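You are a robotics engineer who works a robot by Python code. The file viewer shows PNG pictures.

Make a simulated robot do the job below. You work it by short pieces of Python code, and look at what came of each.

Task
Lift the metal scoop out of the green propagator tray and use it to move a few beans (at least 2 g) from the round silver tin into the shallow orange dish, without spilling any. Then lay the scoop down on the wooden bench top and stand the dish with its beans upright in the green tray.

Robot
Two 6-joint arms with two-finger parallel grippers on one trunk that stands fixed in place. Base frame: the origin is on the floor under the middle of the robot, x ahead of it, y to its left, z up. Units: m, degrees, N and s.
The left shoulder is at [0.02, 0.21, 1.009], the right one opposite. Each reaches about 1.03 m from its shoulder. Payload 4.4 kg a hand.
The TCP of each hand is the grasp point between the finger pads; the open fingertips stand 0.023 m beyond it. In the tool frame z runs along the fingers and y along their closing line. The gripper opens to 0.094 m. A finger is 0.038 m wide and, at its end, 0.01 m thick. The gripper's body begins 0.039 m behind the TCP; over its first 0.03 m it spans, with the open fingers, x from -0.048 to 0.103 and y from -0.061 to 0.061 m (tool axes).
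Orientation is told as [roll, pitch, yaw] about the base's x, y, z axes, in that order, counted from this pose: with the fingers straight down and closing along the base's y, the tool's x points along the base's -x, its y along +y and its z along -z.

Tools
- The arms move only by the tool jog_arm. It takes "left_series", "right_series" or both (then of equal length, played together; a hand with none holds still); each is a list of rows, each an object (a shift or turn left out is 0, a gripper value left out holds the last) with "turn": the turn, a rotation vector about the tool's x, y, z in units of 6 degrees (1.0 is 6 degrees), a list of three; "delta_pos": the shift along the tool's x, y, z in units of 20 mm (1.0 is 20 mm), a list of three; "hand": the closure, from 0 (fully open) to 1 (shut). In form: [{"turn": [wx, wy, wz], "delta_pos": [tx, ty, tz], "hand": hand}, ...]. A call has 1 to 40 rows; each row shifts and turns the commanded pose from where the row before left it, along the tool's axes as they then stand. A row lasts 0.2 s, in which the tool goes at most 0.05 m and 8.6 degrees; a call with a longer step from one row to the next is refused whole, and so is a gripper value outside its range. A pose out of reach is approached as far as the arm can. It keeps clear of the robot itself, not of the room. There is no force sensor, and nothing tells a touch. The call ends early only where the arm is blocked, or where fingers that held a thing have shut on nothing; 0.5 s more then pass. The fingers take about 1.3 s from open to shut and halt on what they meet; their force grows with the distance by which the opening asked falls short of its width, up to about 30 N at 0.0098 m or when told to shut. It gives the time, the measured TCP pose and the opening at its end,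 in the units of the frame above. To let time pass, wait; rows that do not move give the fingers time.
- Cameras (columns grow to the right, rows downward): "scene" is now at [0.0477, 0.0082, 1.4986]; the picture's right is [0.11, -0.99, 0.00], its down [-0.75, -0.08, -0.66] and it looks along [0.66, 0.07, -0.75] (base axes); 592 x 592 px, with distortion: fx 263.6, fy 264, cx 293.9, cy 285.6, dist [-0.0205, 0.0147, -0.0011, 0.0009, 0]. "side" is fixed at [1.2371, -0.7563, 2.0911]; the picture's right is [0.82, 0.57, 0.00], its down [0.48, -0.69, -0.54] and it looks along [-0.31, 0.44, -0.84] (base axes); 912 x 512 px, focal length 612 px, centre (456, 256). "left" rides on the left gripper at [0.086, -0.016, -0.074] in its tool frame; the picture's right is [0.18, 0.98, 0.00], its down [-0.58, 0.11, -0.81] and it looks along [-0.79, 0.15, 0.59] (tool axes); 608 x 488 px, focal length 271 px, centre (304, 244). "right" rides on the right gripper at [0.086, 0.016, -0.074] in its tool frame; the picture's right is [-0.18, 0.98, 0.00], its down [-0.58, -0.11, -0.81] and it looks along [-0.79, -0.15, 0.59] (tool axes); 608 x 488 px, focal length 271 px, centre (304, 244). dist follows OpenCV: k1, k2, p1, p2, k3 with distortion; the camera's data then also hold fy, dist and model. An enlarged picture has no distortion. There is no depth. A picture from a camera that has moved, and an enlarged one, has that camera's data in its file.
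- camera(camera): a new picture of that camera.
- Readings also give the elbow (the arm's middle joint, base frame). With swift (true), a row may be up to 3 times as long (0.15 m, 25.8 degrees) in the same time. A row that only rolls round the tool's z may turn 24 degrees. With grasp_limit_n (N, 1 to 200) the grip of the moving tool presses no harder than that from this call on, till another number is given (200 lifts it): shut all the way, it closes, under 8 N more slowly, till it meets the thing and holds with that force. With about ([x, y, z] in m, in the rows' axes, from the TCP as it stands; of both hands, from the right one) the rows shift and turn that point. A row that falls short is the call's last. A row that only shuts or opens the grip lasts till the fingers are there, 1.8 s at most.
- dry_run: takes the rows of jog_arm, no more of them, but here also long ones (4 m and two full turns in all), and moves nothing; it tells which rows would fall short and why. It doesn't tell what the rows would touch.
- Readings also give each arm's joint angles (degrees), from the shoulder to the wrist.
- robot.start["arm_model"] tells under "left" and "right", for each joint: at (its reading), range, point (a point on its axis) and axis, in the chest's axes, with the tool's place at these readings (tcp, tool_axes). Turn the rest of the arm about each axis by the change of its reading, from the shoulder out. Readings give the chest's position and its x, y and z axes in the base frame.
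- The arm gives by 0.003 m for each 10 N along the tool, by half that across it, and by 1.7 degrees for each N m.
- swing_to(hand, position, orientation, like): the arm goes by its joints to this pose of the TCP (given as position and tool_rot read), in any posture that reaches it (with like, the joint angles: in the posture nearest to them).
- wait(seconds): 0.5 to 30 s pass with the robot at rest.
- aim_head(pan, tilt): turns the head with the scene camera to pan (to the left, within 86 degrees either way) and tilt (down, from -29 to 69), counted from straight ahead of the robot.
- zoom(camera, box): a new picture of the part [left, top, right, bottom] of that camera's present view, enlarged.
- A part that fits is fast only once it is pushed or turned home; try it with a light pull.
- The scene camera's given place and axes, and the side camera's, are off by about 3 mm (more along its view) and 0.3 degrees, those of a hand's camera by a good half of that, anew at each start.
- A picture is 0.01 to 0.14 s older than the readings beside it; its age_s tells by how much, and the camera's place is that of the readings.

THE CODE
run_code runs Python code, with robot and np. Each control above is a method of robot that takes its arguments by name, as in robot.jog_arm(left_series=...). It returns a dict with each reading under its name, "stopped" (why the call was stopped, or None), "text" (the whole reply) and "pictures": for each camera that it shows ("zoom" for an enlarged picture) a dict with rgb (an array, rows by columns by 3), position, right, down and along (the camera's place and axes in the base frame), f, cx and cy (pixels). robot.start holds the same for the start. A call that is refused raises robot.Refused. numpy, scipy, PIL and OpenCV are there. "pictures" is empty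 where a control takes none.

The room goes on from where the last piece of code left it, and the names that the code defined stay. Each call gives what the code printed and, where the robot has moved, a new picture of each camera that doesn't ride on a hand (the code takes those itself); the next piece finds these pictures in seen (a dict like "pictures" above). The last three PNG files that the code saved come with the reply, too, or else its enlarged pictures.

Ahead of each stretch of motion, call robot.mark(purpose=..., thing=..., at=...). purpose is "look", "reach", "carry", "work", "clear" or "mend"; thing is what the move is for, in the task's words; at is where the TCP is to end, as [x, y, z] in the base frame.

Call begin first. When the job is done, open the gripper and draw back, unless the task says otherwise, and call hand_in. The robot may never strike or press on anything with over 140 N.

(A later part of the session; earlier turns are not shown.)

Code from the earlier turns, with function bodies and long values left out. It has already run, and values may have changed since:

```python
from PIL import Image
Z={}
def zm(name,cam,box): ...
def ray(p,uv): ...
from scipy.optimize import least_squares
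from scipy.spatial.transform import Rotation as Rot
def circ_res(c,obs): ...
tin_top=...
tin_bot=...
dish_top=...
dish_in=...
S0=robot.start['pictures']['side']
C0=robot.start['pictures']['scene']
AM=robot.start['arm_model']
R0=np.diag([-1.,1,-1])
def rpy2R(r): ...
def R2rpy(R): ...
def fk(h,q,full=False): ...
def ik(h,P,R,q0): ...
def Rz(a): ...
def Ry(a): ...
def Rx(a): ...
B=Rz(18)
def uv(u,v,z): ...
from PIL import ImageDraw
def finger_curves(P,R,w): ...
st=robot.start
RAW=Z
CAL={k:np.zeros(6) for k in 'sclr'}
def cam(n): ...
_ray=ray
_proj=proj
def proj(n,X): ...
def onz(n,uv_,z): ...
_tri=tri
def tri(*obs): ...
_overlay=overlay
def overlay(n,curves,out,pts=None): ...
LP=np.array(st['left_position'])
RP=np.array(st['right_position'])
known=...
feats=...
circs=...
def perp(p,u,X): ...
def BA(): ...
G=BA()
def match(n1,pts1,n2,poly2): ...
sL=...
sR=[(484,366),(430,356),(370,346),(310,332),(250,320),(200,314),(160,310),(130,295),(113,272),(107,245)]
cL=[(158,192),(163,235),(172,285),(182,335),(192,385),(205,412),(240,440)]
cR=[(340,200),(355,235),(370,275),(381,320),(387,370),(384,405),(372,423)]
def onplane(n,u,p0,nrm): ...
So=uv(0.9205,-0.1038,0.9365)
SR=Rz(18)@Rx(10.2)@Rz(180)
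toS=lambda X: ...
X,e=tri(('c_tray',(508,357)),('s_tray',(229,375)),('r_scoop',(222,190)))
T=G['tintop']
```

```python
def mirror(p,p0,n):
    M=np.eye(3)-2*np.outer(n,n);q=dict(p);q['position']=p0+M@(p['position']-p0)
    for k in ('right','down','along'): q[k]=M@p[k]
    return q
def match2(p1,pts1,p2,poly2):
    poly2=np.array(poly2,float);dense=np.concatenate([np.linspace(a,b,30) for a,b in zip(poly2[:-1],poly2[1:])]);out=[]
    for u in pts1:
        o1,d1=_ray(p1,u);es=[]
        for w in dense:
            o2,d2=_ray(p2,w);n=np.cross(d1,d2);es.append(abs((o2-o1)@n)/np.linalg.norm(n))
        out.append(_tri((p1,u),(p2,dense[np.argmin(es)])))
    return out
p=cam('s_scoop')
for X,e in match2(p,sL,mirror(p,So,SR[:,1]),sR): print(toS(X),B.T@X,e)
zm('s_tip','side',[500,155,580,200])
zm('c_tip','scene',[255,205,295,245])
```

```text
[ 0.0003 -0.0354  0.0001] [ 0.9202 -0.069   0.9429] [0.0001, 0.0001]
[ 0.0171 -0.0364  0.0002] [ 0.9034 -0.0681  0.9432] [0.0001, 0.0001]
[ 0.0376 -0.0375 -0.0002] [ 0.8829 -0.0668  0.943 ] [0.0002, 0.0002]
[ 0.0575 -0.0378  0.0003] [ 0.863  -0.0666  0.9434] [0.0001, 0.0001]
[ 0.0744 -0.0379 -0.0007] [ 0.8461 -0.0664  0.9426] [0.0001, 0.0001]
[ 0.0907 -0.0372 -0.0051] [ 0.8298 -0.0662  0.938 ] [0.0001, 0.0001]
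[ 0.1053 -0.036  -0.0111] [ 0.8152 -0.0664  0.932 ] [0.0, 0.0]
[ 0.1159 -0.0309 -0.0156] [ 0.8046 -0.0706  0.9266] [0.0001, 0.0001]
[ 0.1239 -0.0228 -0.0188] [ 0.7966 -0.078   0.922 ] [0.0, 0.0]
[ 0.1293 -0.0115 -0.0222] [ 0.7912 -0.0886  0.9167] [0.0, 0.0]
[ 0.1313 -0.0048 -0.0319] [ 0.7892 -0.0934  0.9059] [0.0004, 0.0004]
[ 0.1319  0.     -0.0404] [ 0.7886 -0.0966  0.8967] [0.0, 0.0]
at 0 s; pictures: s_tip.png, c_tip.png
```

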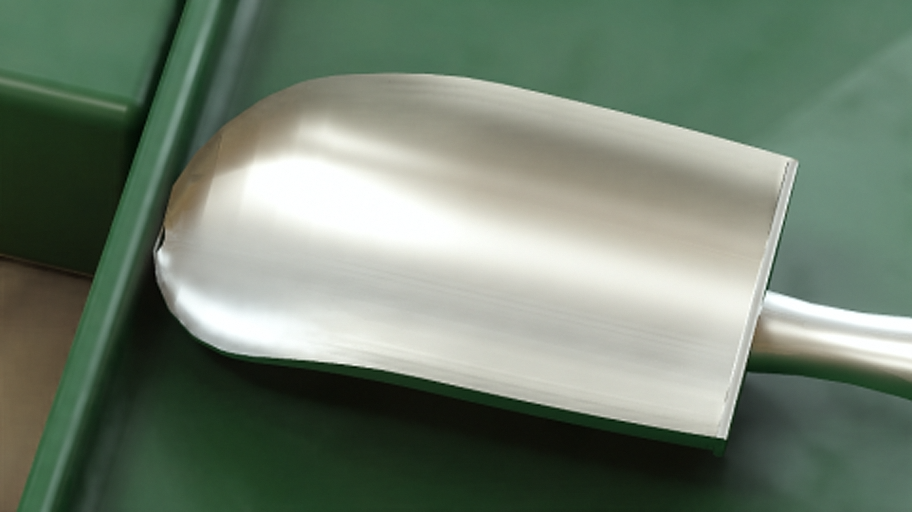

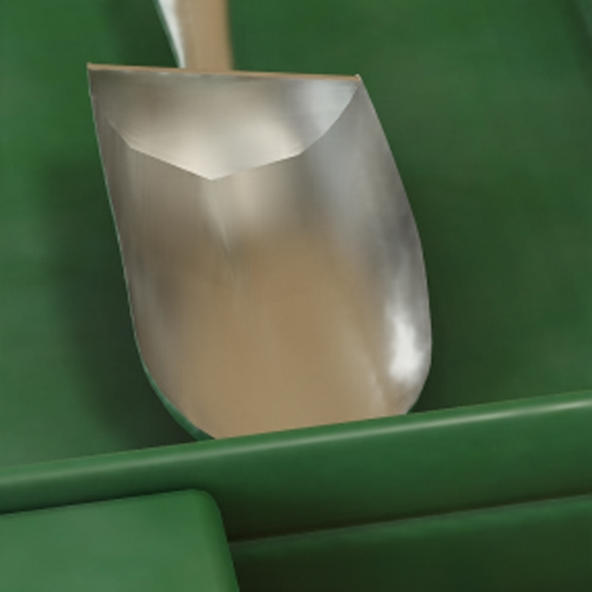

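```python
def H(P,R): 
    M=np.eye(4);M[:3,:3]=R;M[:3,3]=P;return M
inv=np.linalg.inv
WS=H(So,SR)
# tool in scoop frame: camera (tool x) toward tip
Rd=np.diag([1.,-1,-1])
GL=H([0.033,0,0.009],Ry(18)@Rd)     # left: wrist leaning toward the tip
ALPHA=40
GR=H([-0.064,0,0.0],Ry(-(90-ALPHA))@Rd)
print(GL[:3,2],GR[:3,2])
TIP=np.array([0.131,0,-0.023])
def scoop_at(tip,psi,th,roll=0):
    R=Rz(psi)@Ry(th)@Rx(roll);return H(np.array(tip)-R@TIP,R)
def show(h,M,q0,nm=''):
    q,e=ik(h,M[:3,3],M[:3,:3],q0);_,_,pts=fk(h,q,True);print(nm,h,M[:3,3],R2rpy(M[:3,:3]).round(0),q.round(0),round(e,4),'elb',pts[3].round(2),'wr',pts[5].round(2));return q
ql=show('left',WS@GL,AM['left']['at'],'grasp')
TC=G['tintop'][:2];DC=G['dishtop'][:2]
for psi in (55,70,85):
    HS=H([0.76,0.02,1.06],Rz(psi))
    show('left',HS@GL,ql+[0,0,0,0,0,0,-130],'ho');qr=show('right',HS@GR,np.array(AM['right']['at'])+[0,0,0,0,-50,0,110],'ho')
def d2(psi): return np.array([np.cos(np.radians(psi)),np.sin(np.radians(psi))])
for psi in (40,55,70):
    q=qr
    for a,z,th in ((-0.01,.96,60),(-0.01,.866,60),(.055,.866,38),(.055,.93,0),(0.03,.98,-12)):
        q=show('right',scoop_at([*(TC+a*d2(psi)),z],psi,th)@GR,q,f'tin{psi}')
for psi in (20,35,50):
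    for a,z,th in ((0,.95,-12),(0,.885,50),(0,.885,60)):
        q=show('right',scoop_at([*(DC+a*d2(psi)),z],psi,th)@GR,q,f'dish{psi}')
q=show('right',scoop_at(uv(.92,-.70,.873),18,0)@GR,q,'lay')
```

```text
[-0.309   0.     -0.9511] [ 0.766   0.     -0.6428]
grasp left [0.8766 0.174  0.9454] [ 11. -18.  15.] [-11.  67.   0.  48. -42.  63.  44.] 0.0 elb [0.46 0.18 1.17] wr [0.83 0.13 1.11]
ho left [0.7789 0.047  1.069 ] [   0.  -18. -125.] [ -18.   63.    0.   33.   -2.   95. -105.] 0.0 elb [0.43 0.14 1.22] wr [0.81 0.09 1.24]
ho right [ 0.7233 -0.0324  1.06  ] [   0.   50. -125.] [-16.  39.   0.  85.  31.  26. 111.] 0.0 elb [ 0.33 -0.24  1.36] wr [ 0.65 -0.14  1.17]
ho left [0.7713 0.051  1.069 ] [   0.  -18. -110.] [-18.  58.   0.  45.  -1.  84. -91.] 0.0 elb [0.42 0.16 1.26] wr [0.79 0.1  1.24]
ho right [ 0.7381 -0.0401  1.06  ] [  -0.   50. -110.] [-13.  43.   0.  75.  34.  44.  99.] 0.0 elb [ 0.36 -0.24  1.33] wr [ 0.69 -0.17  1.17]
ho left [0.7629 0.0529 1.069 ] [  0. -18. -95.] [-18.  53.   0.  54.  -2.  75. -76.] 0.0 elb [0.4  0.18 1.29] wr [0.77 0.11 1.24]
ho right [ 0.7544 -0.0438  1.06  ] [  0.  50. -95.] [-11.  49.   0.  62.  32.  62.  92.] 0.0 elb [ 0.39 -0.23  1.29] wr [ 0.74 -0.18  1.17]
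tin40 right [ 0.7746 -0.1298  1.1404] [   0.  -10. -140.] [-19.  61.   0.  30. -23. 105. 157.] 0.0 elb [ 0.43 -0.14  1.24] wr [ 0.8  -0.11  1.31]
tin40 right [ 0.7746 -0.1298  1.0464] [   0.  -10. -140.] [-17.  58.   0.  49. -23.  89. 162.] 0.0 elb [ 0.42 -0.17  1.25] wr [ 0.8  -0.11  1.22]
tin40 right [ 0.777  -0.1278  1.0042] [   0.   12. -140.] [-14.  50.   0.  70. -17.  55. 162.] 0.0 elb [ 0.39 -0.22  1.3 ] wr [ 0.75 -0.15  1.18]
tin40 right [ 0.7345 -0.1635  0.953 ] [   0.   50. -140.] [-3. 42.  0. 90. 50. 16. 91.] 0.0 elb [ 0.36 -0.31  1.32] wr [ 0.63 -0.25  1.07]
tin40 right [ 0.7149 -0.1799  0.962 ] [   0.   62. -140.] [ 5. 40.  0. 94. 87. 26. 50.] 0.0 elb [ 0.35 -0.35  1.31] wr [ 0.6  -0.28  1.05]
tin55 right [ 0.7915 -0.1453  1.1404] [   0.  -10. -125.] [-18.  68.   0.  16. -26. 110. 138.] 0.0076 elb [ 0.45 -0.13  1.19] wr [ 0.81 -0.12  1.31]
tin55 right [ 0.7915 -0.1453  1.0464] [   0.  -10. -125.] [-16.  60.   0.  45. -25.  89. 145.] 0.0 elb [ 0.43 -0.17  1.23] wr [ 0.81 -0.12  1.22]
tin55 right [ 0.7933 -0.1427  1.0042] [   0.   12. -125.] [-12.  52.   0.  63. -13.  61. 142.] 0.0 elb [ 0.41 -0.22  1.28] wr [ 0.77 -0.17  1.18]
tin55 right [ 0.7614 -0.1882  0.953 ] [   0.   50. -125.] [ 1. 46.  0. 79. 41. 35. 89.] 0.0 elb [ 0.38 -0.32  1.29] wr [ 0.68 -0.3   1.07]
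tin55 right [ 0.7468 -0.2091  0.962 ] [   0.   62. -125.] [ 7. 44.  0. 81. 62. 41. 68.] 0.0 elb [ 0.37 -0.35  1.28] wr [ 0.66 -0.34  1.05]
tin70 right [ 0.8118 -0.1558  1.1404] [   0.  -10. -110.] [-17.  67.   0.  16. -29. 105. 122.] 0.051 elb [ 0.45 -0.13  1.19] wr [ 0.81 -0.13  1.31]
tin70 right [ 0.8118 -0.1558  1.0464] [   0.  -10. -110.] [-15.  63.   0.  38. -27.  90. 128.] 0.0 elb [ 0.44 -0.16  1.21] wr [ 0.82 -0.13  1.22]
tin70 right [ 0.8128 -0.1529  1.0042] [   0.   12. -110.] [-11.  57.   0.  52. -10.  69. 124.] 0.0 elb [ 0.43 -0.21  1.24] wr [ 0.8  -0.19  1.18]
tin70 right [ 0.7938 -0.2051  0.953 ] [  -0.   50. -110.] [ 3. 53.  0. 63. 35. 55. 86.] 0.0 elb [ 0.42 -0.32  1.24] wr [ 0.75 -0.33  1.07]
tin70 right [ 0.7851 -0.2291  0.962 ] [   0.   62. -110.] [ 8. 52.  0. 63. 49. 60. 75.] 0.0 elb [ 0.41 -0.35  1.23] wr [ 0.73 -0.38  1.05]
dish20 right [ 0.7106 -0.3592  0.932 ] [   0.   62. -160.] [ 21.  38.   0.  94. 102.  25.  37.] 0.0 elb [ 0.32 -0.43  1.29] wr [ 0.56 -0.41  1.02]
dish20 right [ 0.7931 -0.3291  1.0492] [   0.    0. -160.] [  8.  54.   0.  39. 160. -85. -26.] 0.0 elb [ 0.42 -0.34  1.22] wr [ 0.79 -0.33  1.23]
dish20 right [ 0.8214 -0.3188  1.0654] [   0.  -10. -160.] [   5.   68.    0.    7.  154. -108.  -32.] 0.0976 elb [ 0.47 -0.3   1.12] wr [ 0.83 -0.31  1.24]
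dish35 right [ 0.7342 -0.4044  0.932 ] [  -0.   62. -145.] [ 16.  75.   0.   2. 164. -89. -52.] 1.1295 elb [ 0.46 -0.36  1.04] wr [ 0.82 -0.43  1.13]
dish35 right [ 0.8061 -0.3541  1.0492] [   0.    0. -145.] [  9.  58.   0.  29. 160. -90. -45.] 0.0 elb [ 0.43 -0.35  1.19] wr [ 0.81 -0.35  1.23]
dish35 right [ 0.8308 -0.3368  1.0654] [   0.  -10. -145.] [   6.   68.    0.    6.  152. -105.  -48.] 0.1234 elb [ 0.47 -0.3   1.12] wr [ 0.82 -0.31  1.24]
dish50 right [ 0.7686 -0.4421  0.932 ] [   0.   62. -130.] [ 18.  75.   0.   2. 164. -92. -70.] 1.0607 elb [ 0.46 -0.38  1.04] wr [ 0.82 -0.46  1.12]
dish50 right [ 0.8251 -0.3748  1.0492] [   0.    0. -130.] [  10.   67.    0.    8.  160. -100.  -65.] 0.0282 elb [ 0.46 -0.34  1.12] wr [ 0.82 -0.37  1.23]
dish50 right [ 0.8445 -0.3517  1.0654] [   0.  -10. -130.] [   6.   68.    0.    6.  151. -102.  -64.] 0.1576 elb [ 0.46 -0.3   1.12] wr [ 0.82 -0.32  1.23]
lay right [ 0.9058 -0.4417  0.896 ] [   0.   50. -162.] [ 19.  59.   0.  54. 164. -15. -24.] 0.3441 elb [ 0.42 -0.41  1.15] wr [ 0.77 -0.41  1.02]
at 0 s; pictures: none, as the robot has not moved
```

```python
for ALPHA in (30,):
    GR=H([-0.064,0,0.0],Ry(-(90-ALPHA))@Rd)
    q0=np.array([-5,45,0,75,20,45,110.])
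    for psi in (70,):
        HS=H([0.76,0.02,1.03],Rz(psi))
        show('left',HS@GL,ql+[0,0,0,0,0,0,-130],'ho');qr=show('right',HS@GR,q0,'ho')
    for psi in (45,55):
        for a,z,th in ((-0.01,.96,60),(-0.01,.866,65),(.055,.866,38),(.055,.93,0),(0.03,.98,-12)):
            q=show('right',scoop_at([*(TC+a*d2(psi)),z],psi,th)@GR,q0,f'tin{psi}')
    for psi in (35,45,55):
        for a,z,th in ((0,.96,-12),(0,.92,10),(0,.9,25),(0,.885,50),(0,.885,60),(-.02,.93,40)):
            q=show('right',scoop_at([*(DC+a*d2(psi)),z],psi,th)@GR,q0,f'dish{psi}')
    for psi in (18,30,40,50):
        q=show('right',scoop_at(uv(.90,-.68,.873),psi,0)@GR,q0,f'lay{psi}')
```

```text
ho left [0.7713 0.051  1.039 ] [   0.  -18. -110.] [-17.  58.   0.  49.  -1.  80. -91.] 0.0 elb [0.42 0.16 1.25] wr [0.79 0.1  1.21]
ho right [ 0.7381 -0.0401  1.03  ] [   0.   60. -110.] [-9. 45.  0. 77. 51. 44. 82.] 0.0 elb [ 0.38 -0.26  1.31] wr [ 0.69 -0.18  1.12]
tin45 right [ 0.7798 -0.1355  1.1404] [   0.    0. -135.] [-18.  54.   0.  43. -19.  90. 154.] 0.0 elb [ 0.4  -0.18  1.28] wr [ 0.78 -0.14  1.32]
tin45 right [ 0.7911 -0.1241  1.0525] [  -0.   -5. -135.] [-17.  59.   0.  46. -21.  86. 156.] 0.0 elb [ 0.42 -0.17  1.24] wr [ 0.8  -0.11  1.23]
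tin45 right [ 0.782  -0.1333  1.0042] [  -0.   22. -135.] [-12.  48.   0.  74. -10.  45. 151.] 0.0 elb [ 0.38 -0.23  1.3 ] wr [ 0.74 -0.18  1.17]
tin45 right [ 0.7427 -0.1725  0.953 ] [  -0.   60. -135.] [ 3. 43.  0. 87. 72. 27. 64.] 0.0 elb [ 0.37 -0.34  1.3 ] wr [ 0.63 -0.28  1.04]
tin45 right [ 0.7247 -0.1906  0.962 ] [   0.   72. -135.] [ 9. 42.  0. 91. 92. 39. 41.] 0.0 elb [ 0.36 -0.37  1.29] wr [ 0.61 -0.31  1.02]
tin55 right [ 0.7915 -0.1453  1.1404] [   0.    0. -125.] [-17.  57.   0.  36. -19.  93. 142.] 0.0 elb [ 0.41 -0.17  1.26] wr [ 0.79 -0.15  1.32]
tin55 right [ 0.8007 -0.1321  1.0525] [   0.   -5. -125.] [-16.  61.   0.  43. -22.  87. 145.] 0.0 elb [ 0.43 -0.17  1.23] wr [ 0.81 -0.12  1.23]
tin55 right [ 0.7933 -0.1427  1.0042] [   0.   22. -125.] [-11.  50.   0.  67.  -5.  51. 136.] 0.0 elb [ 0.4  -0.24  1.29] wr [ 0.76 -0.2   1.17]
tin55 right [ 0.7614 -0.1882  0.953 ] [   0.   60. -125.] [ 4. 46.  0. 79. 59. 38. 72.] 0.0 elb [ 0.38 -0.34  1.28] wr [ 0.67 -0.31  1.04]
tin55 right [ 0.7468 -0.2091  0.962 ] [   0.   72. -125.] [10. 46.  0. 81. 75. 47. 55.] 0.0 elb [ 0.38 -0.37  1.27] wr [ 0.65 -0.35  1.02]
dish35 right [ 0.7342 -0.4044  0.942 ] [   0.   72. -145.] [25. 43.  0. 81. 82. 45. 51.] 0.0 elb [ 0.33 -0.45  1.26] wr [ 0.6 -0.5  1. ]
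dish35 right [ 0.7403 -0.4002  0.9765] [   0.   50. -145.] [15. 38.  0. 79. 40. 33. 93.] 0.0 elb [ 0.33 -0.41  1.3 ] wr [ 0.63 -0.48  1.09]
dish35 right [ 0.7575 -0.3881  1.0033] [  -0.   35. -145.] [  9.  39.   0.  76.   9.  38. 125.] 0.0 elb [ 0.34 -0.37  1.31] wr [ 0.67 -0.45  1.15]
dish35 right [ 0.8061 -0.3541  1.0492] [   0.   10. -145.] [  1.  51.   0.  50. -15.  72. 146.] 0.0 elb [ 0.41 -0.31  1.26] wr [ 0.78 -0.37  1.22]
dish35 right [ 0.8308 -0.3368  1.0654] [   0.    0. -145.] [ -2.  67.   0.  15. -20.  97. 144.] 0.0199 elb [ 0.47 -0.25  1.15] wr [ 0.83 -0.34  1.24]
dish35 right [ 0.7677 -0.381   1.073 ] [   0.   20. -145.] [  4.  40.   0.  64.  -8.  59. 142.] 0.0 elb [ 0.35 -0.34  1.31] wr [ 0.72 -0.42  1.24]
dish45 right [ 0.7561 -0.4306  0.942 ] [   0.   72. -135.] [26. 48.  0. 68. 68. 55. 63.] 0.0 elb [ 0.36 -0.46  1.22] wr [ 0.64 -0.55  1.  ]
dish45 right [ 0.7614 -0.4253  0.9765] [  -0.   50. -135.] [18. 43.  0. 67. 37. 47. 91.] 0.0 elb [ 0.35 -0.42  1.27] wr [ 0.67 -0.52  1.09]
dish45 right [ 0.7762 -0.4104  1.0033] [   0.   35. -135.] [ 11.  44.   0.  64.  13.  51. 113.] 0.0 elb [ 0.36 -0.38  1.28] wr [ 0.7  -0.48  1.15]
dish45 right [ 0.8182 -0.3685  1.0492] [   0.   10. -135.] [  2.  55.   0.  40. -13.  78. 134.] 0.0 elb [ 0.43 -0.3   1.23] wr [ 0.8  -0.39  1.22]
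dish45 right [ 0.8395 -0.3472  1.0654] [   0.    0. -135.] [ -1.  67.   0.  15. -21.  96. 133.] 0.0572 elb [ 0.47 -0.25  1.15] wr [ 0.82 -0.34  1.24]
dish45 right [ 0.785  -0.4016  1.073 ] [   0.   20. -135.] [  6.  45.   0.  53.  -4.  68. 128.] 0.0 elb [ 0.38 -0.35  1.28] wr [ 0.74 -0.44  1.24]
dish55 right [ 0.7822 -0.4525  0.942 ] [   0.   72. -125.] [26. 55.  0. 51. 59. 69. 71.] 0.0 elb [ 0.38 -0.46  1.17] wr [ 0.69 -0.59  1.  ]
dish55 right [ 0.7865 -0.4463  0.9765] [   0.   50. -125.] [19. 50.  0. 51. 34. 63. 89.] 0.0 elb [ 0.38 -0.42  1.22] wr [ 0.71 -0.56  1.09]
dish55 right [ 0.7985 -0.4291  1.0033] [  -0.   35. -125.] [ 13.  50.   0.  48.  15.  65. 104.] 0.0 elb [ 0.4  -0.38  1.23] wr [ 0.74 -0.51  1.15]
dish55 right [ 0.8325 -0.3805  1.0492] [   0.   10. -125.] [  3.  65.   0.  16. -11.  92. 120.] 0.0 elb [ 0.46 -0.29  1.15] wr [ 0.81 -0.41  1.22]
dish55 right [ 0.8498 -0.3559  1.0654] [   0.    0. -125.] [ -1.  67.   0.  15. -21.  94. 123.] 0.0996 elb [ 0.47 -0.25  1.15] wr [ 0.82 -0.35  1.24]
dish55 right [ 0.8057 -0.4189  1.073 ] [   0.   20. -125.] [  7.  53.   0.  36.  -2.  80. 116.] 0.0 elb [ 0.41 -0.34  1.23] wr [ 0.77 -0.47  1.24]
lay18 right [ 0.8806 -0.4289  0.896 ] [   0.   60. -162.] [17. 58.  0. 53. 51. 24. 95.] 0.0 elb [ 0.42 -0.39  1.17] wr [ 0.73 -0.48  0.98]
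lay30 right [ 0.8972 -0.4661  0.896 ] [   0.   60. -150.] [ 20.  66.   0.  32.  42.  45. 100.] 0.0 elb [ 0.44 -0.4   1.1 ] wr [ 0.76 -0.54  0.98]
lay40 right [ 0.9167 -0.4939  0.896 ] [   0.   60. -140.] [ 21.  78.   0.   5.  38.  63. 105.] 0.1057 elb [ 0.45 -0.39  1.  ] wr [ 0.78 -0.58  0.98]
lay50 right [ 0.9407 -0.518   0.896 ] [   0.   60. -130.] [22. 78.  0.  4. 39. 64. 99.] 0.3251 elb [ 0.45 -0.39  1.  ] wr [ 0.77 -0.59  0.98]
at 0 s; pictures: none, as the robot has not moved
```

```python
from scipy.interpolate import CubicSpline, PchipInterpolator
from scipy.spatial.transform import RotationSpline, Slerp
LAST=dict(robot.start)
def meas(h): return H(np.array(LAST[h+'_position']),rpy2R(LAST[h+'_tool_rot']))
CMD={h:meas(h) for h in ('left','right')}
def dense(ws,n=400,blend=0.25):
    # polyline in pose space with rounded corners
    from scipy.ndimage import gaussian_filter1d
    P=np.array([w[:3,3] for w in ws]);Q=Rot.from_matrix([w[:3,:3] for w in ws])
    d=np.maximum(np.linalg.norm(np.diff(P,axis=0),axis=1),0.25*(Q[1:]*Q[:-1].inv()).magnitude())+1e-6
    s=np.r_[0,np.cumsum(d)];t=np.linspace(0,s[-1],n)
    p=np.stack([np.interp(t,s,P[:,i]) for i in range(3)],1);q=Slerp(s,Q)(np.clip(t,0,s[-1])).as_quat()
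    for i in range(1,n):
        if q[i]@q[i-1]<0:q[i]*=-1
    X=np.c_[p,q]
    if len(ws)>2 and blend>0:
        sig=blend*d.min()/(t[1]-t[0])
        Xe=np.r_[2*X[0]-X[:0:-1],X,2*X[-1]-X[-2::-1]];X=gaussian_filter1d(Xe,sig,axis=0)[n-1:2*n-1]
    return [H(x[:3],Rot.from_quat(x[3:]).as_matrix()) for x in X]
def timed(path,v=0.03,w=6.0,n=None,ramp=3):
    P=np.array([m[:3,3] for m in path]);Q=Rot.from_matrix([m[:3,:3] for m in path])
    d=np.maximum(np.linalg.norm(np.diff(P,axis=0),axis=1)/v,np.degrees((Q[1:]*Q[:-1].inv()).magnitude())/w)+1e-9
    s=np.r_[0,np.cumsum(d)]
    if n is None: n=int(np.ceil(s[-1]+ramp))
    i=np.arange(n)+.5;sp=np.minimum(1,np.minimum(i,n-i)/max(ramp,.5));t=np.cumsum(sp)/sp.sum()*s[-1];t=np.clip(t,0,s[-1])
    Rs=Slerp(s,Q)(t).as_matrix();ps=np.stack([np.interp(t,s,P[:,k]) for k in range(3)],1)
    return [H(p,R) for p,R in zip(ps,Rs)]
def rows(start,poses,hand=None):
    out=[];c=start
    for i,m in enumerate(poses):
        D=inv(c)@m
        r={'delta_pos':[float(x) for x in D[:3,3]/.02],'turn':[float(x) for x in np.degrees(Rot.from_matrix(D[:3,:3]).as_rotvec())/6]}
        if hand is not None:
            hv=hand[i] if hasattr(hand,'__len__') else hand
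            if hv is not None: r['hand']=float(hv)
        out.append(r);c=m
    return out
def report(r):
    LAST.update(r)
    print('t',r['t'],'stopped',r['stopped'])
    for h in ('left','right'):
        D=inv(CMD[h])@meas(h)
        print(h,r[h+'_position'],r[h+'_tool_rot'],'w',r[h+'_grip_width'],'q',r[h+'_joint angles'],'err mm',(meas(h)[:3,3]-CMD[h][:3,3]).round(4)*1000,'deg',np.degrees(Rot.from_matrix(D[:3,:3]).as_rotvec()).round(2))
def go(left=None,right=None,lh=None,rh=None,dry=False,**kw):
    a={}
    if left is not None:a['left_series']=rows(CMD['left'],left,lh)
    if right is not None:a['right_series']=rows(CMD['right'],right,rh)
    if dry:
        r=robot.dry_run(**a);print(r['text']);return r
    r=robot.jog_arm(**a,**kw)
    if left is not None:CMD['left']=left[-1]
    if right is not None:CMD['right']=right[-1]
    report(r);return r
def Tt(x,y,z): return H([x,y,z],np.eye(3))
def clo(w): return 1-w/0.094
GRASP_L=WS@GL
PRE=GRASP_L@Tt(0,0,-0.065)
pl=timed(dense([CMD['left'],GRASP_L@Tt(0.02,0,-0.105),PRE],blend=.5),v=.04)
print(len(pl));r=go(left=pl,dry=True);print({k:v for k,v in r.items() if k not in('text','pictures')},PRE[:3,3],R2rpy(PRE[:3,:3]))
```

```text
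13
every row is in reach
{'stopped': None, 'every row is in reach': ''} [0.8609 0.1574 1.0062] [ 10.7131 -17.706   14.7069]
at 0 s; pictures: scene, side
```

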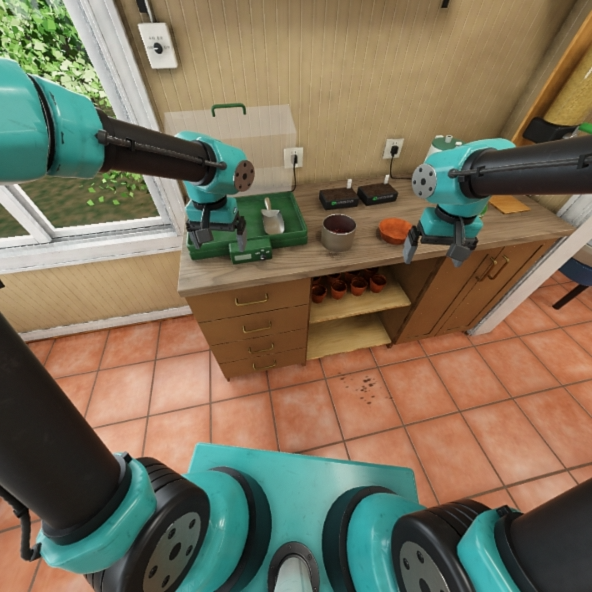

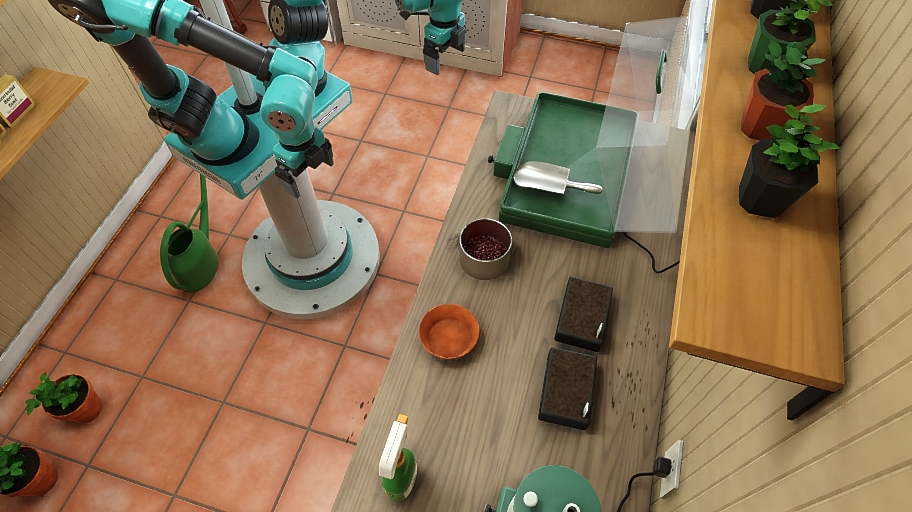

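```python
robot.mark(purpose='reach',thing='metal scoop',at=[float(x) for x in GRASP_L[:3,3]])
r=go(left=pl)
print(r['pictures'].keys())
rimh=np.array([(0,.0354,0),(.017,.0364,0),(.0376,.0375,0),(.0575,.0378,0),(.0744,.0379,-.0007),(.0907,.0372,-.005),(.1053,.036,-.011),(.116,.031,-.0156),(.124,.0228,-.019),(.1293,.0115,-.022),(.131,0,-.023)])
RIM=np.r_[rimh,(rimh*[1,-1,1])[::-1],rimh[:1]]
PLATE=np.array([(0,-.0354,0),(0,-.0315,-.0115),(0,-.022,-.0228),(0,0,-.031),(0,.022,-.0228),(0,.0315,-.0115),(0,.0354,0)])
HAND=np.array([(0,0,-.013),(-.088,0,-.004)])
def tf(M,X): return np.atleast_2d(X)@M[:3,:3].T+M[:3,3]
def scoop_curves(M): return [tf(M,RIM),tf(M,PLATE),tf(M,HAND)]
def snap(name,c):
    p=robot.camera(camera=c)['pictures'][c];Z[name]=p;return p
snap('l_1','left');overlay('l_1',scoop_curves(WS)+finger_curves(GRASP_L[:3,3],GRASP_L[:3,:3],.094),'a.png')
zm('s_1','side',[470,80,690,260]);m=meas('left');overlay('s_1',scoop_curves(WS)+finger_curves(m[:3,3],m[:3,:3],.094),'s_1.png')
```

```text
t 3.1 stopped None
left [0.8607, 0.1583, 1.007] [10.6, -17.5, 14.6] w 0.0939 q [-14.2, 62.7, 0.0, 49.1, -40.6, 67.5, 43.8] err mm [-0.2  0.9  0.8] deg [0.15 0.18 0.14]
right [0.5049, -0.2479, 1.1225] [0.0, 0.0, 0.0] w 0.094 q [-15.2, 12.8, 0.0, 112.9, -22.1, 61.6, 27.0] err mm [0.1 0.  0. ] deg [0. 0. 0.]
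dict_keys([])
at 3 s; pictures: scene, side, a.png, s_1.png
```

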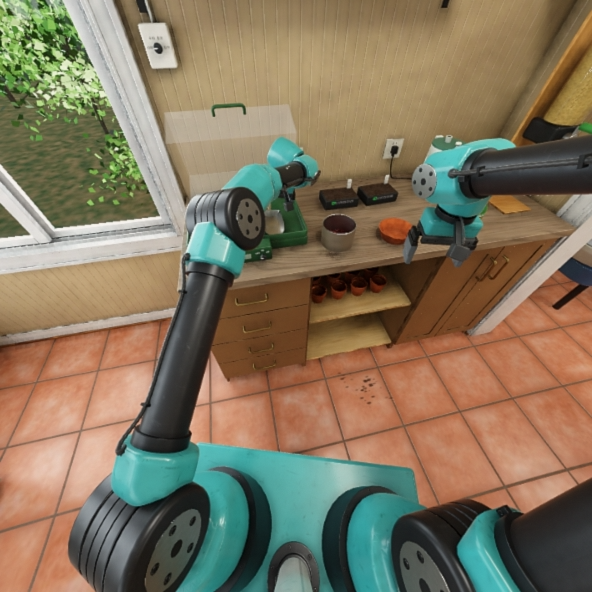

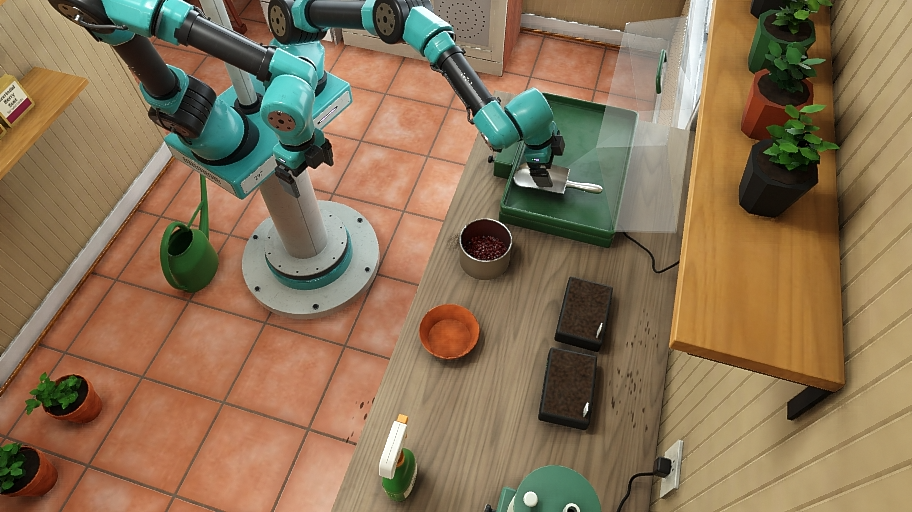

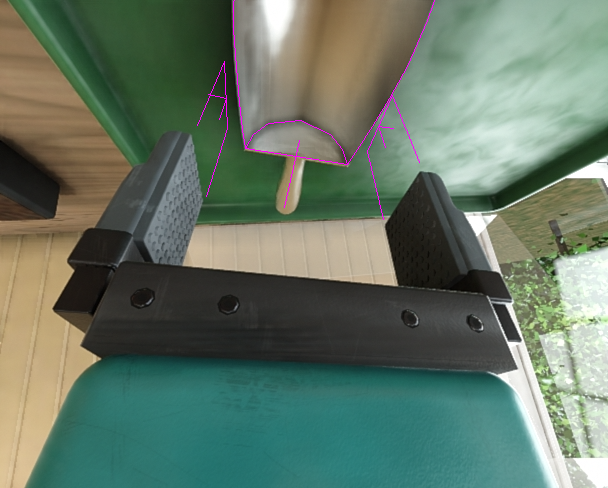

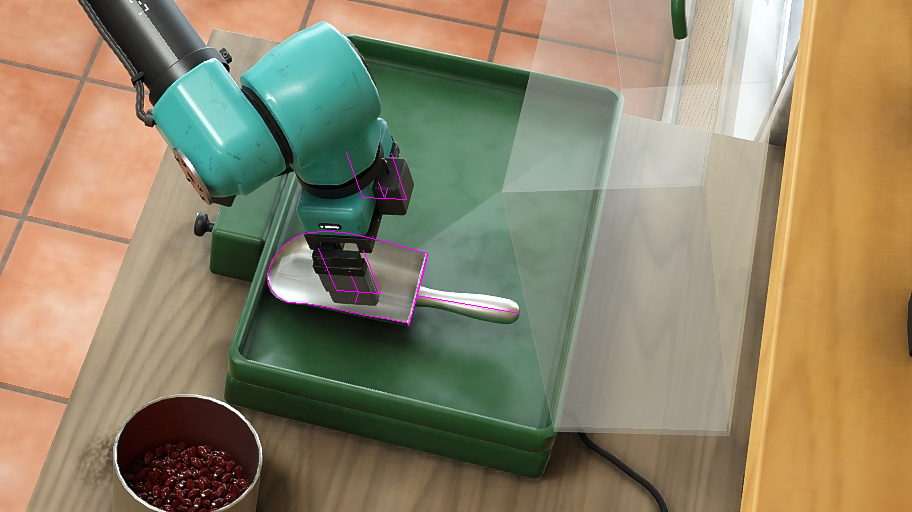

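```python
zm('l_1z','left',[190,80,400,250]);zm('l_1y','left',[400,100,608,267])
GL=H([0.035,0,0.007],Ry(18)@Rd);GRASP_L=WS@GL
robot.mark(purpose='reach',thing='metal scoop',at=[float(x) for x in GRASP_L[:3,3]])
pl=timed(dense([CMD['left'],GRASP_L]),v=.02,ramp=2)
pl=pl+[GRASP_L]*2
r=go(left=pl,lh=[0]*(len(pl)-1)+[1],grasp_limit_n=22)
snap('l_2','left');overlay('l_2',scoop_curves(WS),'a.png')
zm('s_2','side',[490,130,630,210]);m=meas('left');overlay('s_2',scoop_curves(WS),'s_2.png')
```

```text
t 6.0 stopped None
left [0.8734, 0.1731, 0.943] [10.6, -17.5, 14.6] w 0.0741 q [-11.4, 66.6, 0.0, 49.1, -42.0, 62.9, 44.4] err mm [-1.2 -0.6 -0.4] deg [0.15 0.18 0.14]
right [0.5048, -0.2479, 1.1225] [0.0, 0.0, 0.0] w 0.094 q [-15.2, 12.8, 0.0, 112.9, -22.1, 61.6, 27.0] err mm [0. 0. 0.] deg [0. 0. 0.]
at 6 s; pictures: scene, side, l_1y.png, a.png, s_2.png
```

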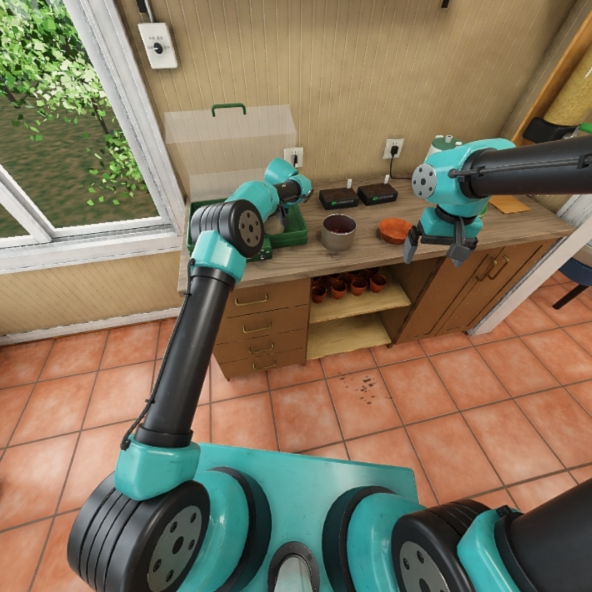

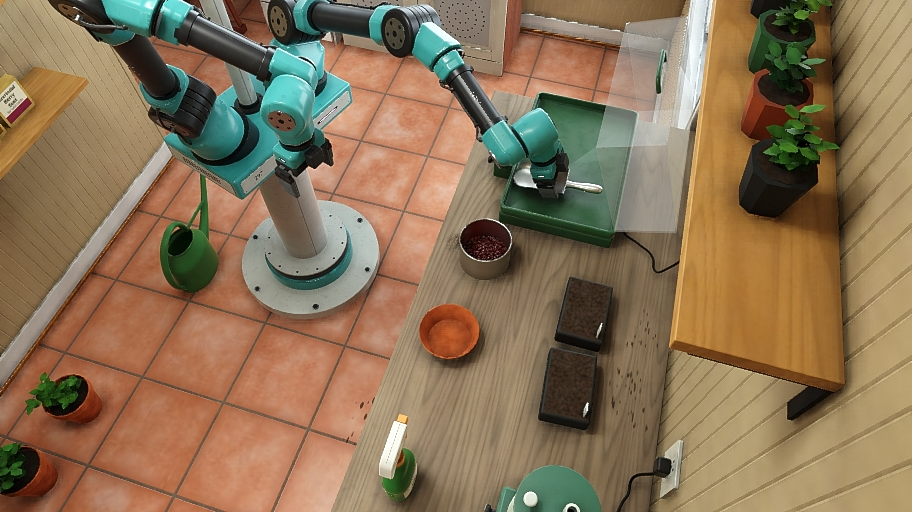

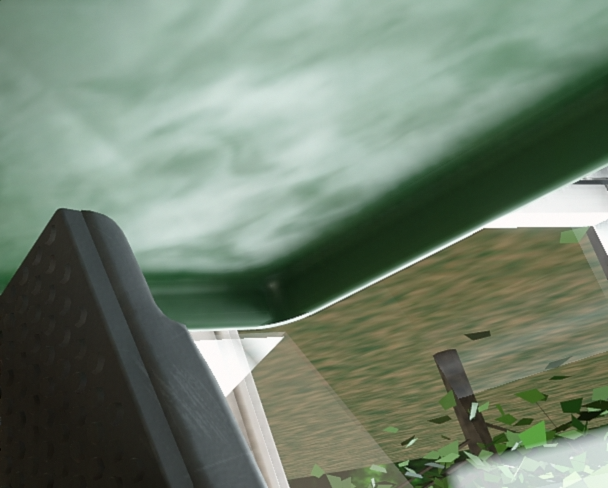

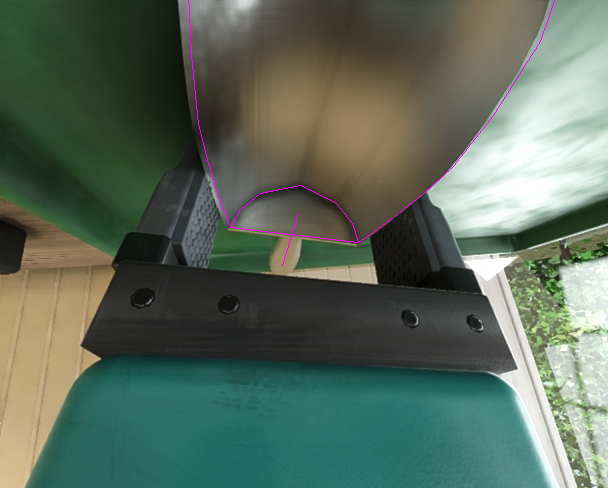

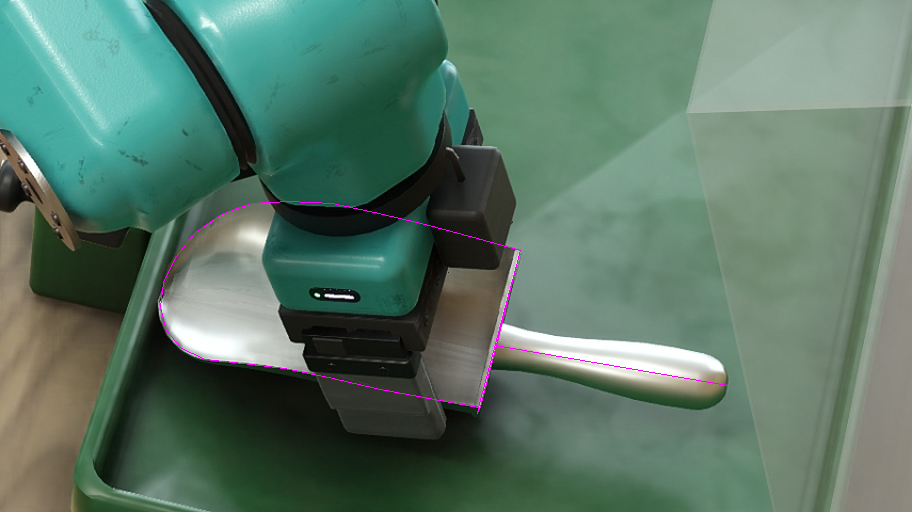

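```python
GL=inv(WS)@meas('left')
HS=H([0.78,0.03,1.01],Rz(70))
up=Tt(*uv(0.004,0,0.055))@GRASP_L
pl=timed(dense([CMD['left'],up,HS@GL],blend=.35),v=.018,w=7)
PRE_R=HS@GR@Tt(0,0,-0.075)
pr=timed(dense([CMD['right'],PRE_R@Tt(0,0,-0.05),PRE_R],blend=.6),n=len(pl),ramp=5)
def chk(h,poses,q=None,step=3):
    q=np.array(LAST[h+'_joint angles']) if q is None else q;worst=0;mx=0
    for i,m in enumerate(poses):
        q2,e=ik(h,m[:3,3],m[:3,:3],q);mx=max(mx,np.abs(q2-q).max());q=q2;worst=max(worst,e)
        if i%step==0 or i==len(poses)-1: print(i,m[:3,3].round(3),q.round(0),round(e,4))
    print('max joint step',mx);return worst
a=chk('left',pl);b=chk('right',pr)
r=go(left=pl,right=pr,dry=True)
if max(a,b)<1e-3 and 'every row is in reach' in r['text']:
    robot.mark(purpose='carry',thing='metal scoop',at=[float(x) for x in pl[-1][:3,3]])
    n=len(pl)
    r=go(left=pl,right=pr,rh=[None]*(n-10)+[clo(.05)]*10)
    M=meas('left')@inv(GL);g=M@GR
    snap('l_3','left');overlay('l_3',scoop_curves(M),'a.png')
    snap('r_3','right');overlay('r_3',scoop_curves(M)+finger_curves(g[:3,3],g[:3,:3],.05),'b.png')
    zm('s_3','side',[370,120,550,260]);overlay('s_3',scoop_curves(M),'s_3.png')
```

```text
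0 [0.875 0.174 0.946] [-11.  67.   0.  49. -42.  63.  44.] 0.0
3 [0.877 0.174 0.988] [-12.  66.   0.  44. -40.  67.  40.] 0.0
6 [0.864 0.157 1.001] [-13.  61.   0.  52. -35.  61.  22.] 0.0
9 [0.85  0.139 1.004] [-14.  58.   0.  56. -28.  57.  -1.] 0.0
12 [0.836 0.121 1.007] [-14.  57.   0.  56. -19.  58. -25.] 0.0
15 [0.822 0.103 1.01 ] [-14.  57.   0.  53. -11.  63. -49.] 0.0
18 [0.808 0.085 1.013] [-15.  59.   0.  49.  -5.  71. -70.] 0.0
21 [0.795 0.068 1.016] [-15.  61.   0.  43.  -2.  80. -89.] 0.0
23 [0.792 0.064 1.017] [-16.  62.   0.  42.  -2.  83. -93.] 0.0
max joint step 8.188247838983784
0 [ 0.506 -0.247  1.122] [-15.  13.   0. 112. -22.  62.  27.] 0.0
3 [ 0.524 -0.238  1.118] [-14.  16.   0. 107. -15.  64.  31.] 0.0
6 [ 0.558 -0.219  1.11 ] [-11.  22.   0.  98.  -3.  67.  38.] 0.0
9 [ 0.594 -0.2    1.102] [-9. 27.  0. 90.  9. 69. 48.] 0.0
12 [ 0.63  -0.181  1.094] [-6. 31.  0. 84. 20. 67. 58.] 0.0
15 [ 0.666 -0.161  1.085] [-4. 34.  0. 81. 31. 63. 68.] 0.0
18 [ 0.702 -0.142  1.077] [-3. 37.  0. 79. 42. 56. 78.] 0.0
21 [ 0.731 -0.102  1.054] [-5. 41.  0. 77. 49. 49. 82.] 0.0
23 [ 0.736 -0.091  1.048] [-6. 42.  0. 77. 49. 48. 82.] 0.0
max joint step 4.151619643856707
every row is in reach
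t 11.0 stopped None
left [0.7925, 0.0644, 1.0156] [-0.2, -17.6, -109.9] w 0.0741 q [-15.8, 62.1, 0.0, 42.2, -1.7, 82.5, -92.8] err mm [ 0.3  0.1 -1.1] deg [ 0.02  0.22 -0.23]
right [0.7361, -0.091, 1.0466] [0.2, 59.8, -109.7] w 0.0505 q [-5.7, 42.3, 0.0, 76.7, 48.9, 47.9, 82.0] err mm [ 0.2  0.2 -0.9] deg [ 0.06 -0.2  -0.15]
at 11 s; pictures: scene, side, a.png, b.png, s_3.png
```

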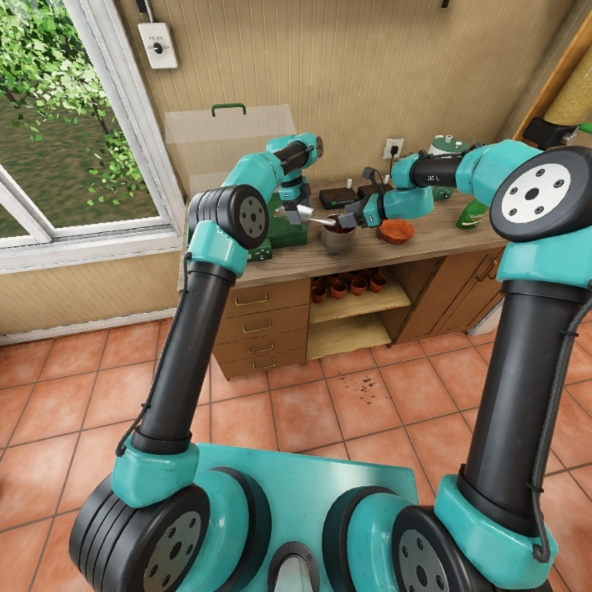

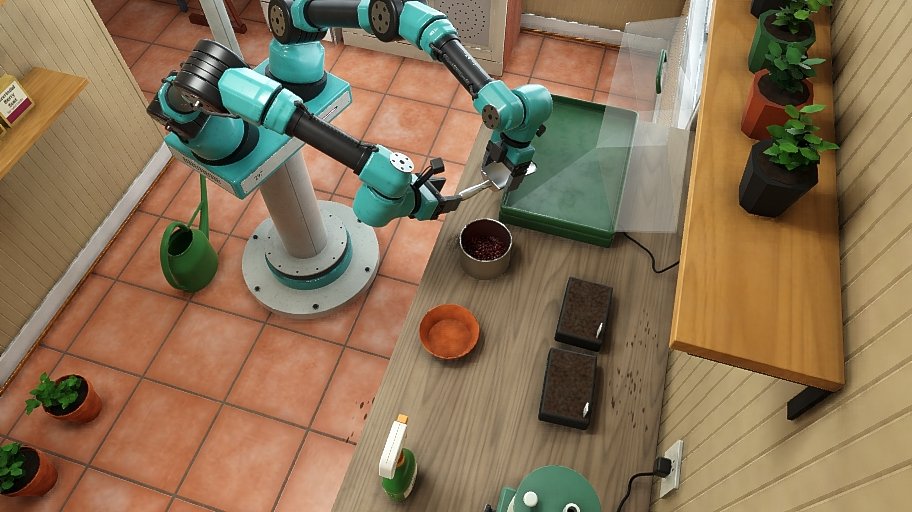

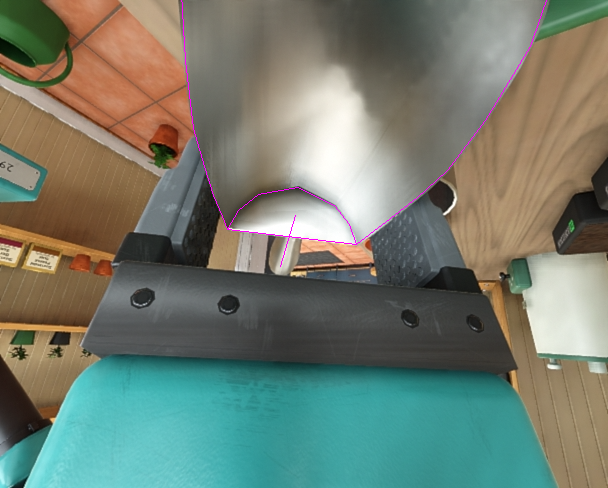

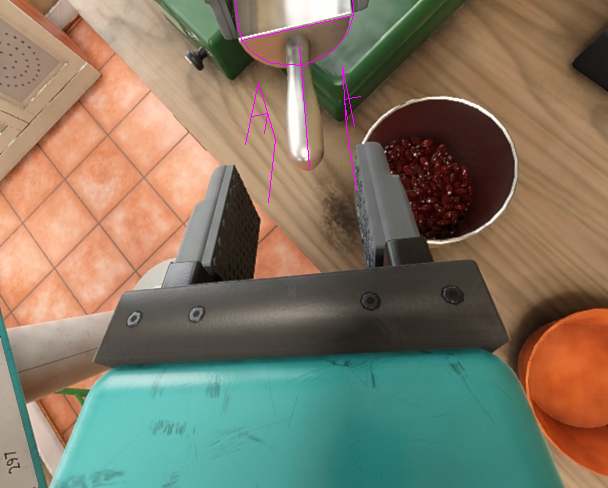

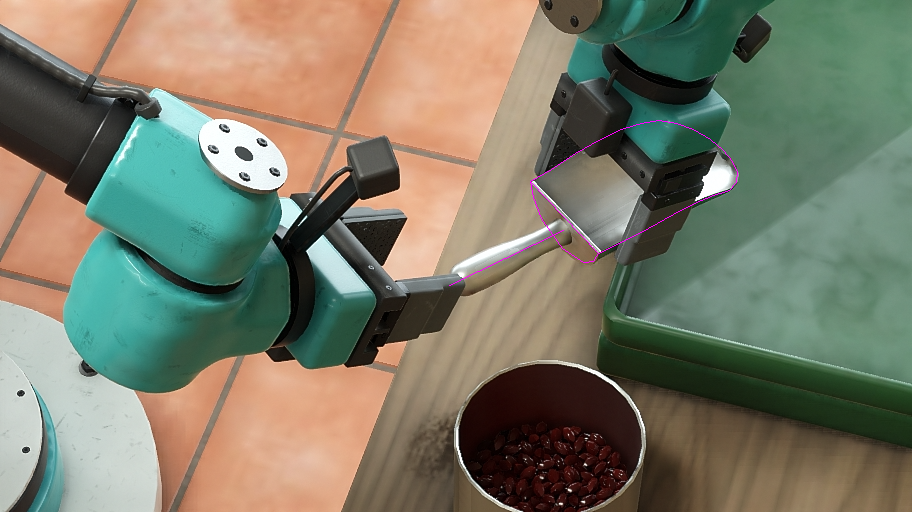

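```python
zm('c_3','scene',[268,175,348,255]);overlay('c_3',scoop_curves(M),'c_3.png')
zm('r_3z','right',[190,0,410,177])
zm('r_3t','right',[340,80,560,257])
```

```text
at 11 s; pictures: c_3.png, r_3z.png, r_3t.png
```

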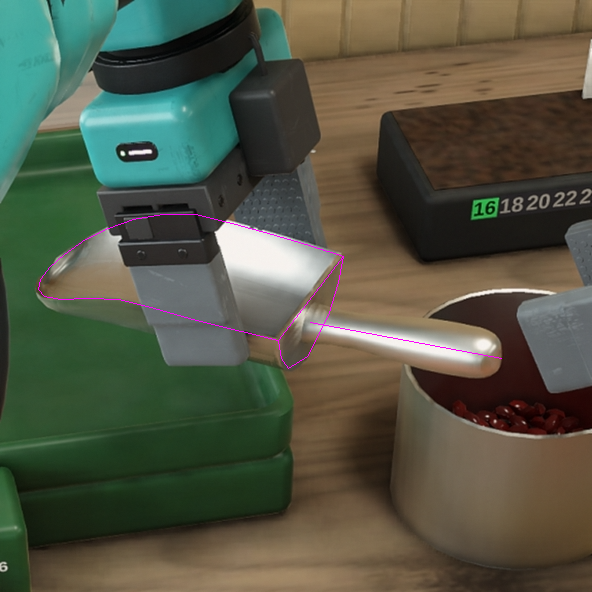

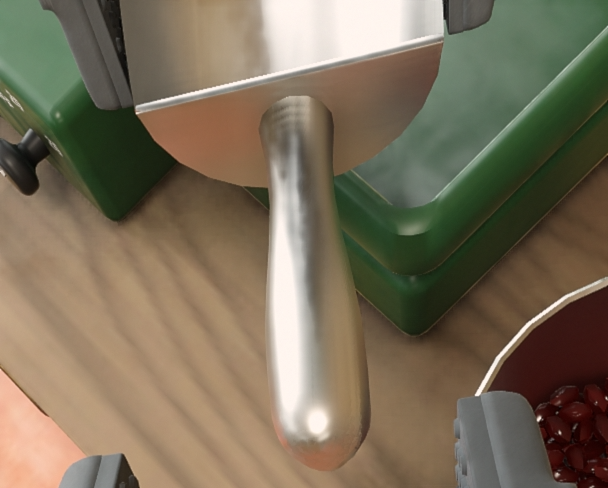

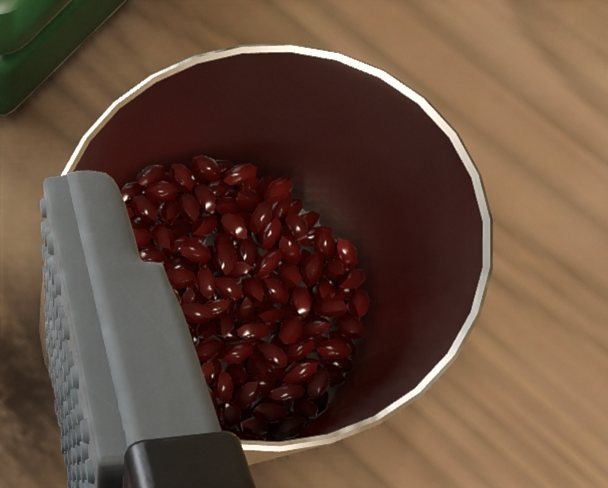

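```python
feats['hL']=[('r_3z',(135,110)),('s_3',(532,182)),('c_3',(282,340)),('l_3',(228,230))]
feats['hR']=[('r_3z',(443,40)),('s_3',(600,254)),('c_3',(343,255)),('l_3',(356,245))]
feats['backL'].append(('l_1',(348,166)));feats['backR'].append(('l_1',(243,150)))
tin_top.append(('r_3t',[(65,168),(105,110),(150,76),(210,52),(270,44),(335,50),(400,80),(450,125),(480,180),(493,245),(480,310),(450,365),(400,410),(330,442),(260,452)]))
dish_top.append(('r_3',[(519,360),(530,335),(555,318),(590,309),(520,395),(540,430),(575,460),(605,473)]))
G=BA()
X,e=tri(('r_3z',(321,415)),('c_3',(477,353)));print(tf(inv(M),X),e)
for k in ('hL','hR'): print(tf(inv(M),G[k]))
for u in [(160,150),(200,176),(250,187),(340,173),(390,145),(425,100)]:
    print(tf(inv(M),onplane('r_3z',u,M[:3,3],M[:3,0])))
# handle widths
for a,b in [((268,200),(337,195)),((266,300),(358,295)),((268,360),(365,355)),((272,410),(369,405))]:
    n=M[:3,:3]@np.array([.1,0,1]);p0=tf(M,[0,0,-.013])[0]
    print(tf(inv(M),[onplane('r_3z',a,p0,n),onplane('r_3z',b,p0,n)]))
```

```text
cost 67.01296818759404
s [-0.9899  1.1776  2.3062] [ 0.1743  0.0213 -0.1969]
c [ 1.5649 -0.271   3.7329] [0.0191 0.0134 0.0897]
l [0.7033 0.5991 2.8542] [-0.0604 -0.0072  0.0434]
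r [ 2.7559 -0.3905 -2.3219] [-0.0617  0.1117 -0.0537]
tintop [ 0.842  -0.0724  0.9409  0.0598]
tinbot [ 0.841  -0.0721  0.8617  0.0599]
dishtop [ 0.8941 -0.2896  0.9009  0.0648]
dishin [ 0.8941 -0.2901  0.8645  0.046 ]
lidFT [0.9818 0.0976 1.1819] [ 0.9639 -0.2106  1.1819] [0.0002, 0.0002]
lidBT [1.1028 0.1349 1.2298] [ 1.0905 -0.2125  1.2298] [0.0001, 0.0001]
lidBB [1.1891 0.1675 0.9747] [ 1.1826 -0.2081  0.9747] [0.0003, 0.0003]
backL [0.8959 0.2194 0.9449] [ 0.9198 -0.0681  0.9449] [0.0001, 0.0001, 0.0001]
backR [0.9176 0.1537 0.9321] [ 0.9202 -0.1373  0.9321] [0.0003, 0.0006, 0.0018, 0.0014]
benchFL [0.5453 0.4288 0.8616] [0.6511 0.2393 0.8616] [0.0012, 0.0011, 0.0005]
hL [0.7484 0.0426 1.0099] [ 0.725  -0.1907  1.0099] [0.0009, 0.0006, 0.0012, 0.0008]
hR [0.8148 0.0195 1.0098] [ 0.7809 -0.2332  1.0098] [0.0005, 0.0003, 0.0003, 0.0001]
[[-0.0754 -0.0008 -0.005 ]] [0.0002, 0.0002]
[[0.0009 0.0344 0.0011]]
[[ 0.0016 -0.0359  0.0011]]
[[ 0.      0.0327 -0.0088]]
[[-0.      0.0258 -0.0192]]
[[ 0.      0.0144 -0.0262]]
[[-0.     -0.0095 -0.0277]]
[[-0.     -0.0229 -0.0219]]
[[ 0.     -0.0317 -0.0109]]
[[-0.0167  0.0076 -0.0113]
 [-0.0192 -0.009  -0.0111]]
[[-0.0436  0.0098 -0.0086]
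 [-0.0467 -0.0115 -0.0083]]
[[-0.0592  0.0104 -0.0071]
 [-0.0621 -0.0118 -0.0068]]
[[-0.0718  0.0102 -0.0058]
 [-0.0744 -0.0115 -0.0056]]
at 11 s; pictures: none, as the robot has not moved
```

```python
GR=H([-0.063,-0.0008,-0.002],Ry(-60)@Rd)
g=M@GR
robot.mark(purpose='reach',thing='metal scoop handle',at=[float(x) for x in g[:3,3]])
pr=timed(dense([CMD['right'],g]),v=.02,ramp=2)+[g]*2
r=go(right=pr,rh=[clo(.05)]*(len(pr)-1)+[1])
snap('r_4','right');overlay('r_4',scoop_curves(M),'b.png')
zm('c_4','scene',[268,160,368,260]);overlay('c_4',scoop_curves(M),'c_4.png')
```

```text
t 13.5 stopped None
left [0.7912, 0.0661, 1.0163] [-0.1, -17.8, -110.2] w 0.0741 q [-15.7, 62.1, 0.0, 42.2, -1.4, 82.5, -93.2] err mm [-1.   1.8 -0.4] deg [0.02 0.02 0.05]
right [0.7589, -0.0292, 1.0051] [-0.2, 60.2, -109.9] w 0.0215 q [-8.8, 49.3, 0.0, 72.6, 51.6, 44.2, 81.0] err mm [-1.   0.2 -1.5] deg [ 0.05 -0.02 -0.02]
at 14 s; pictures: scene, side, b.png, c_4.png
```

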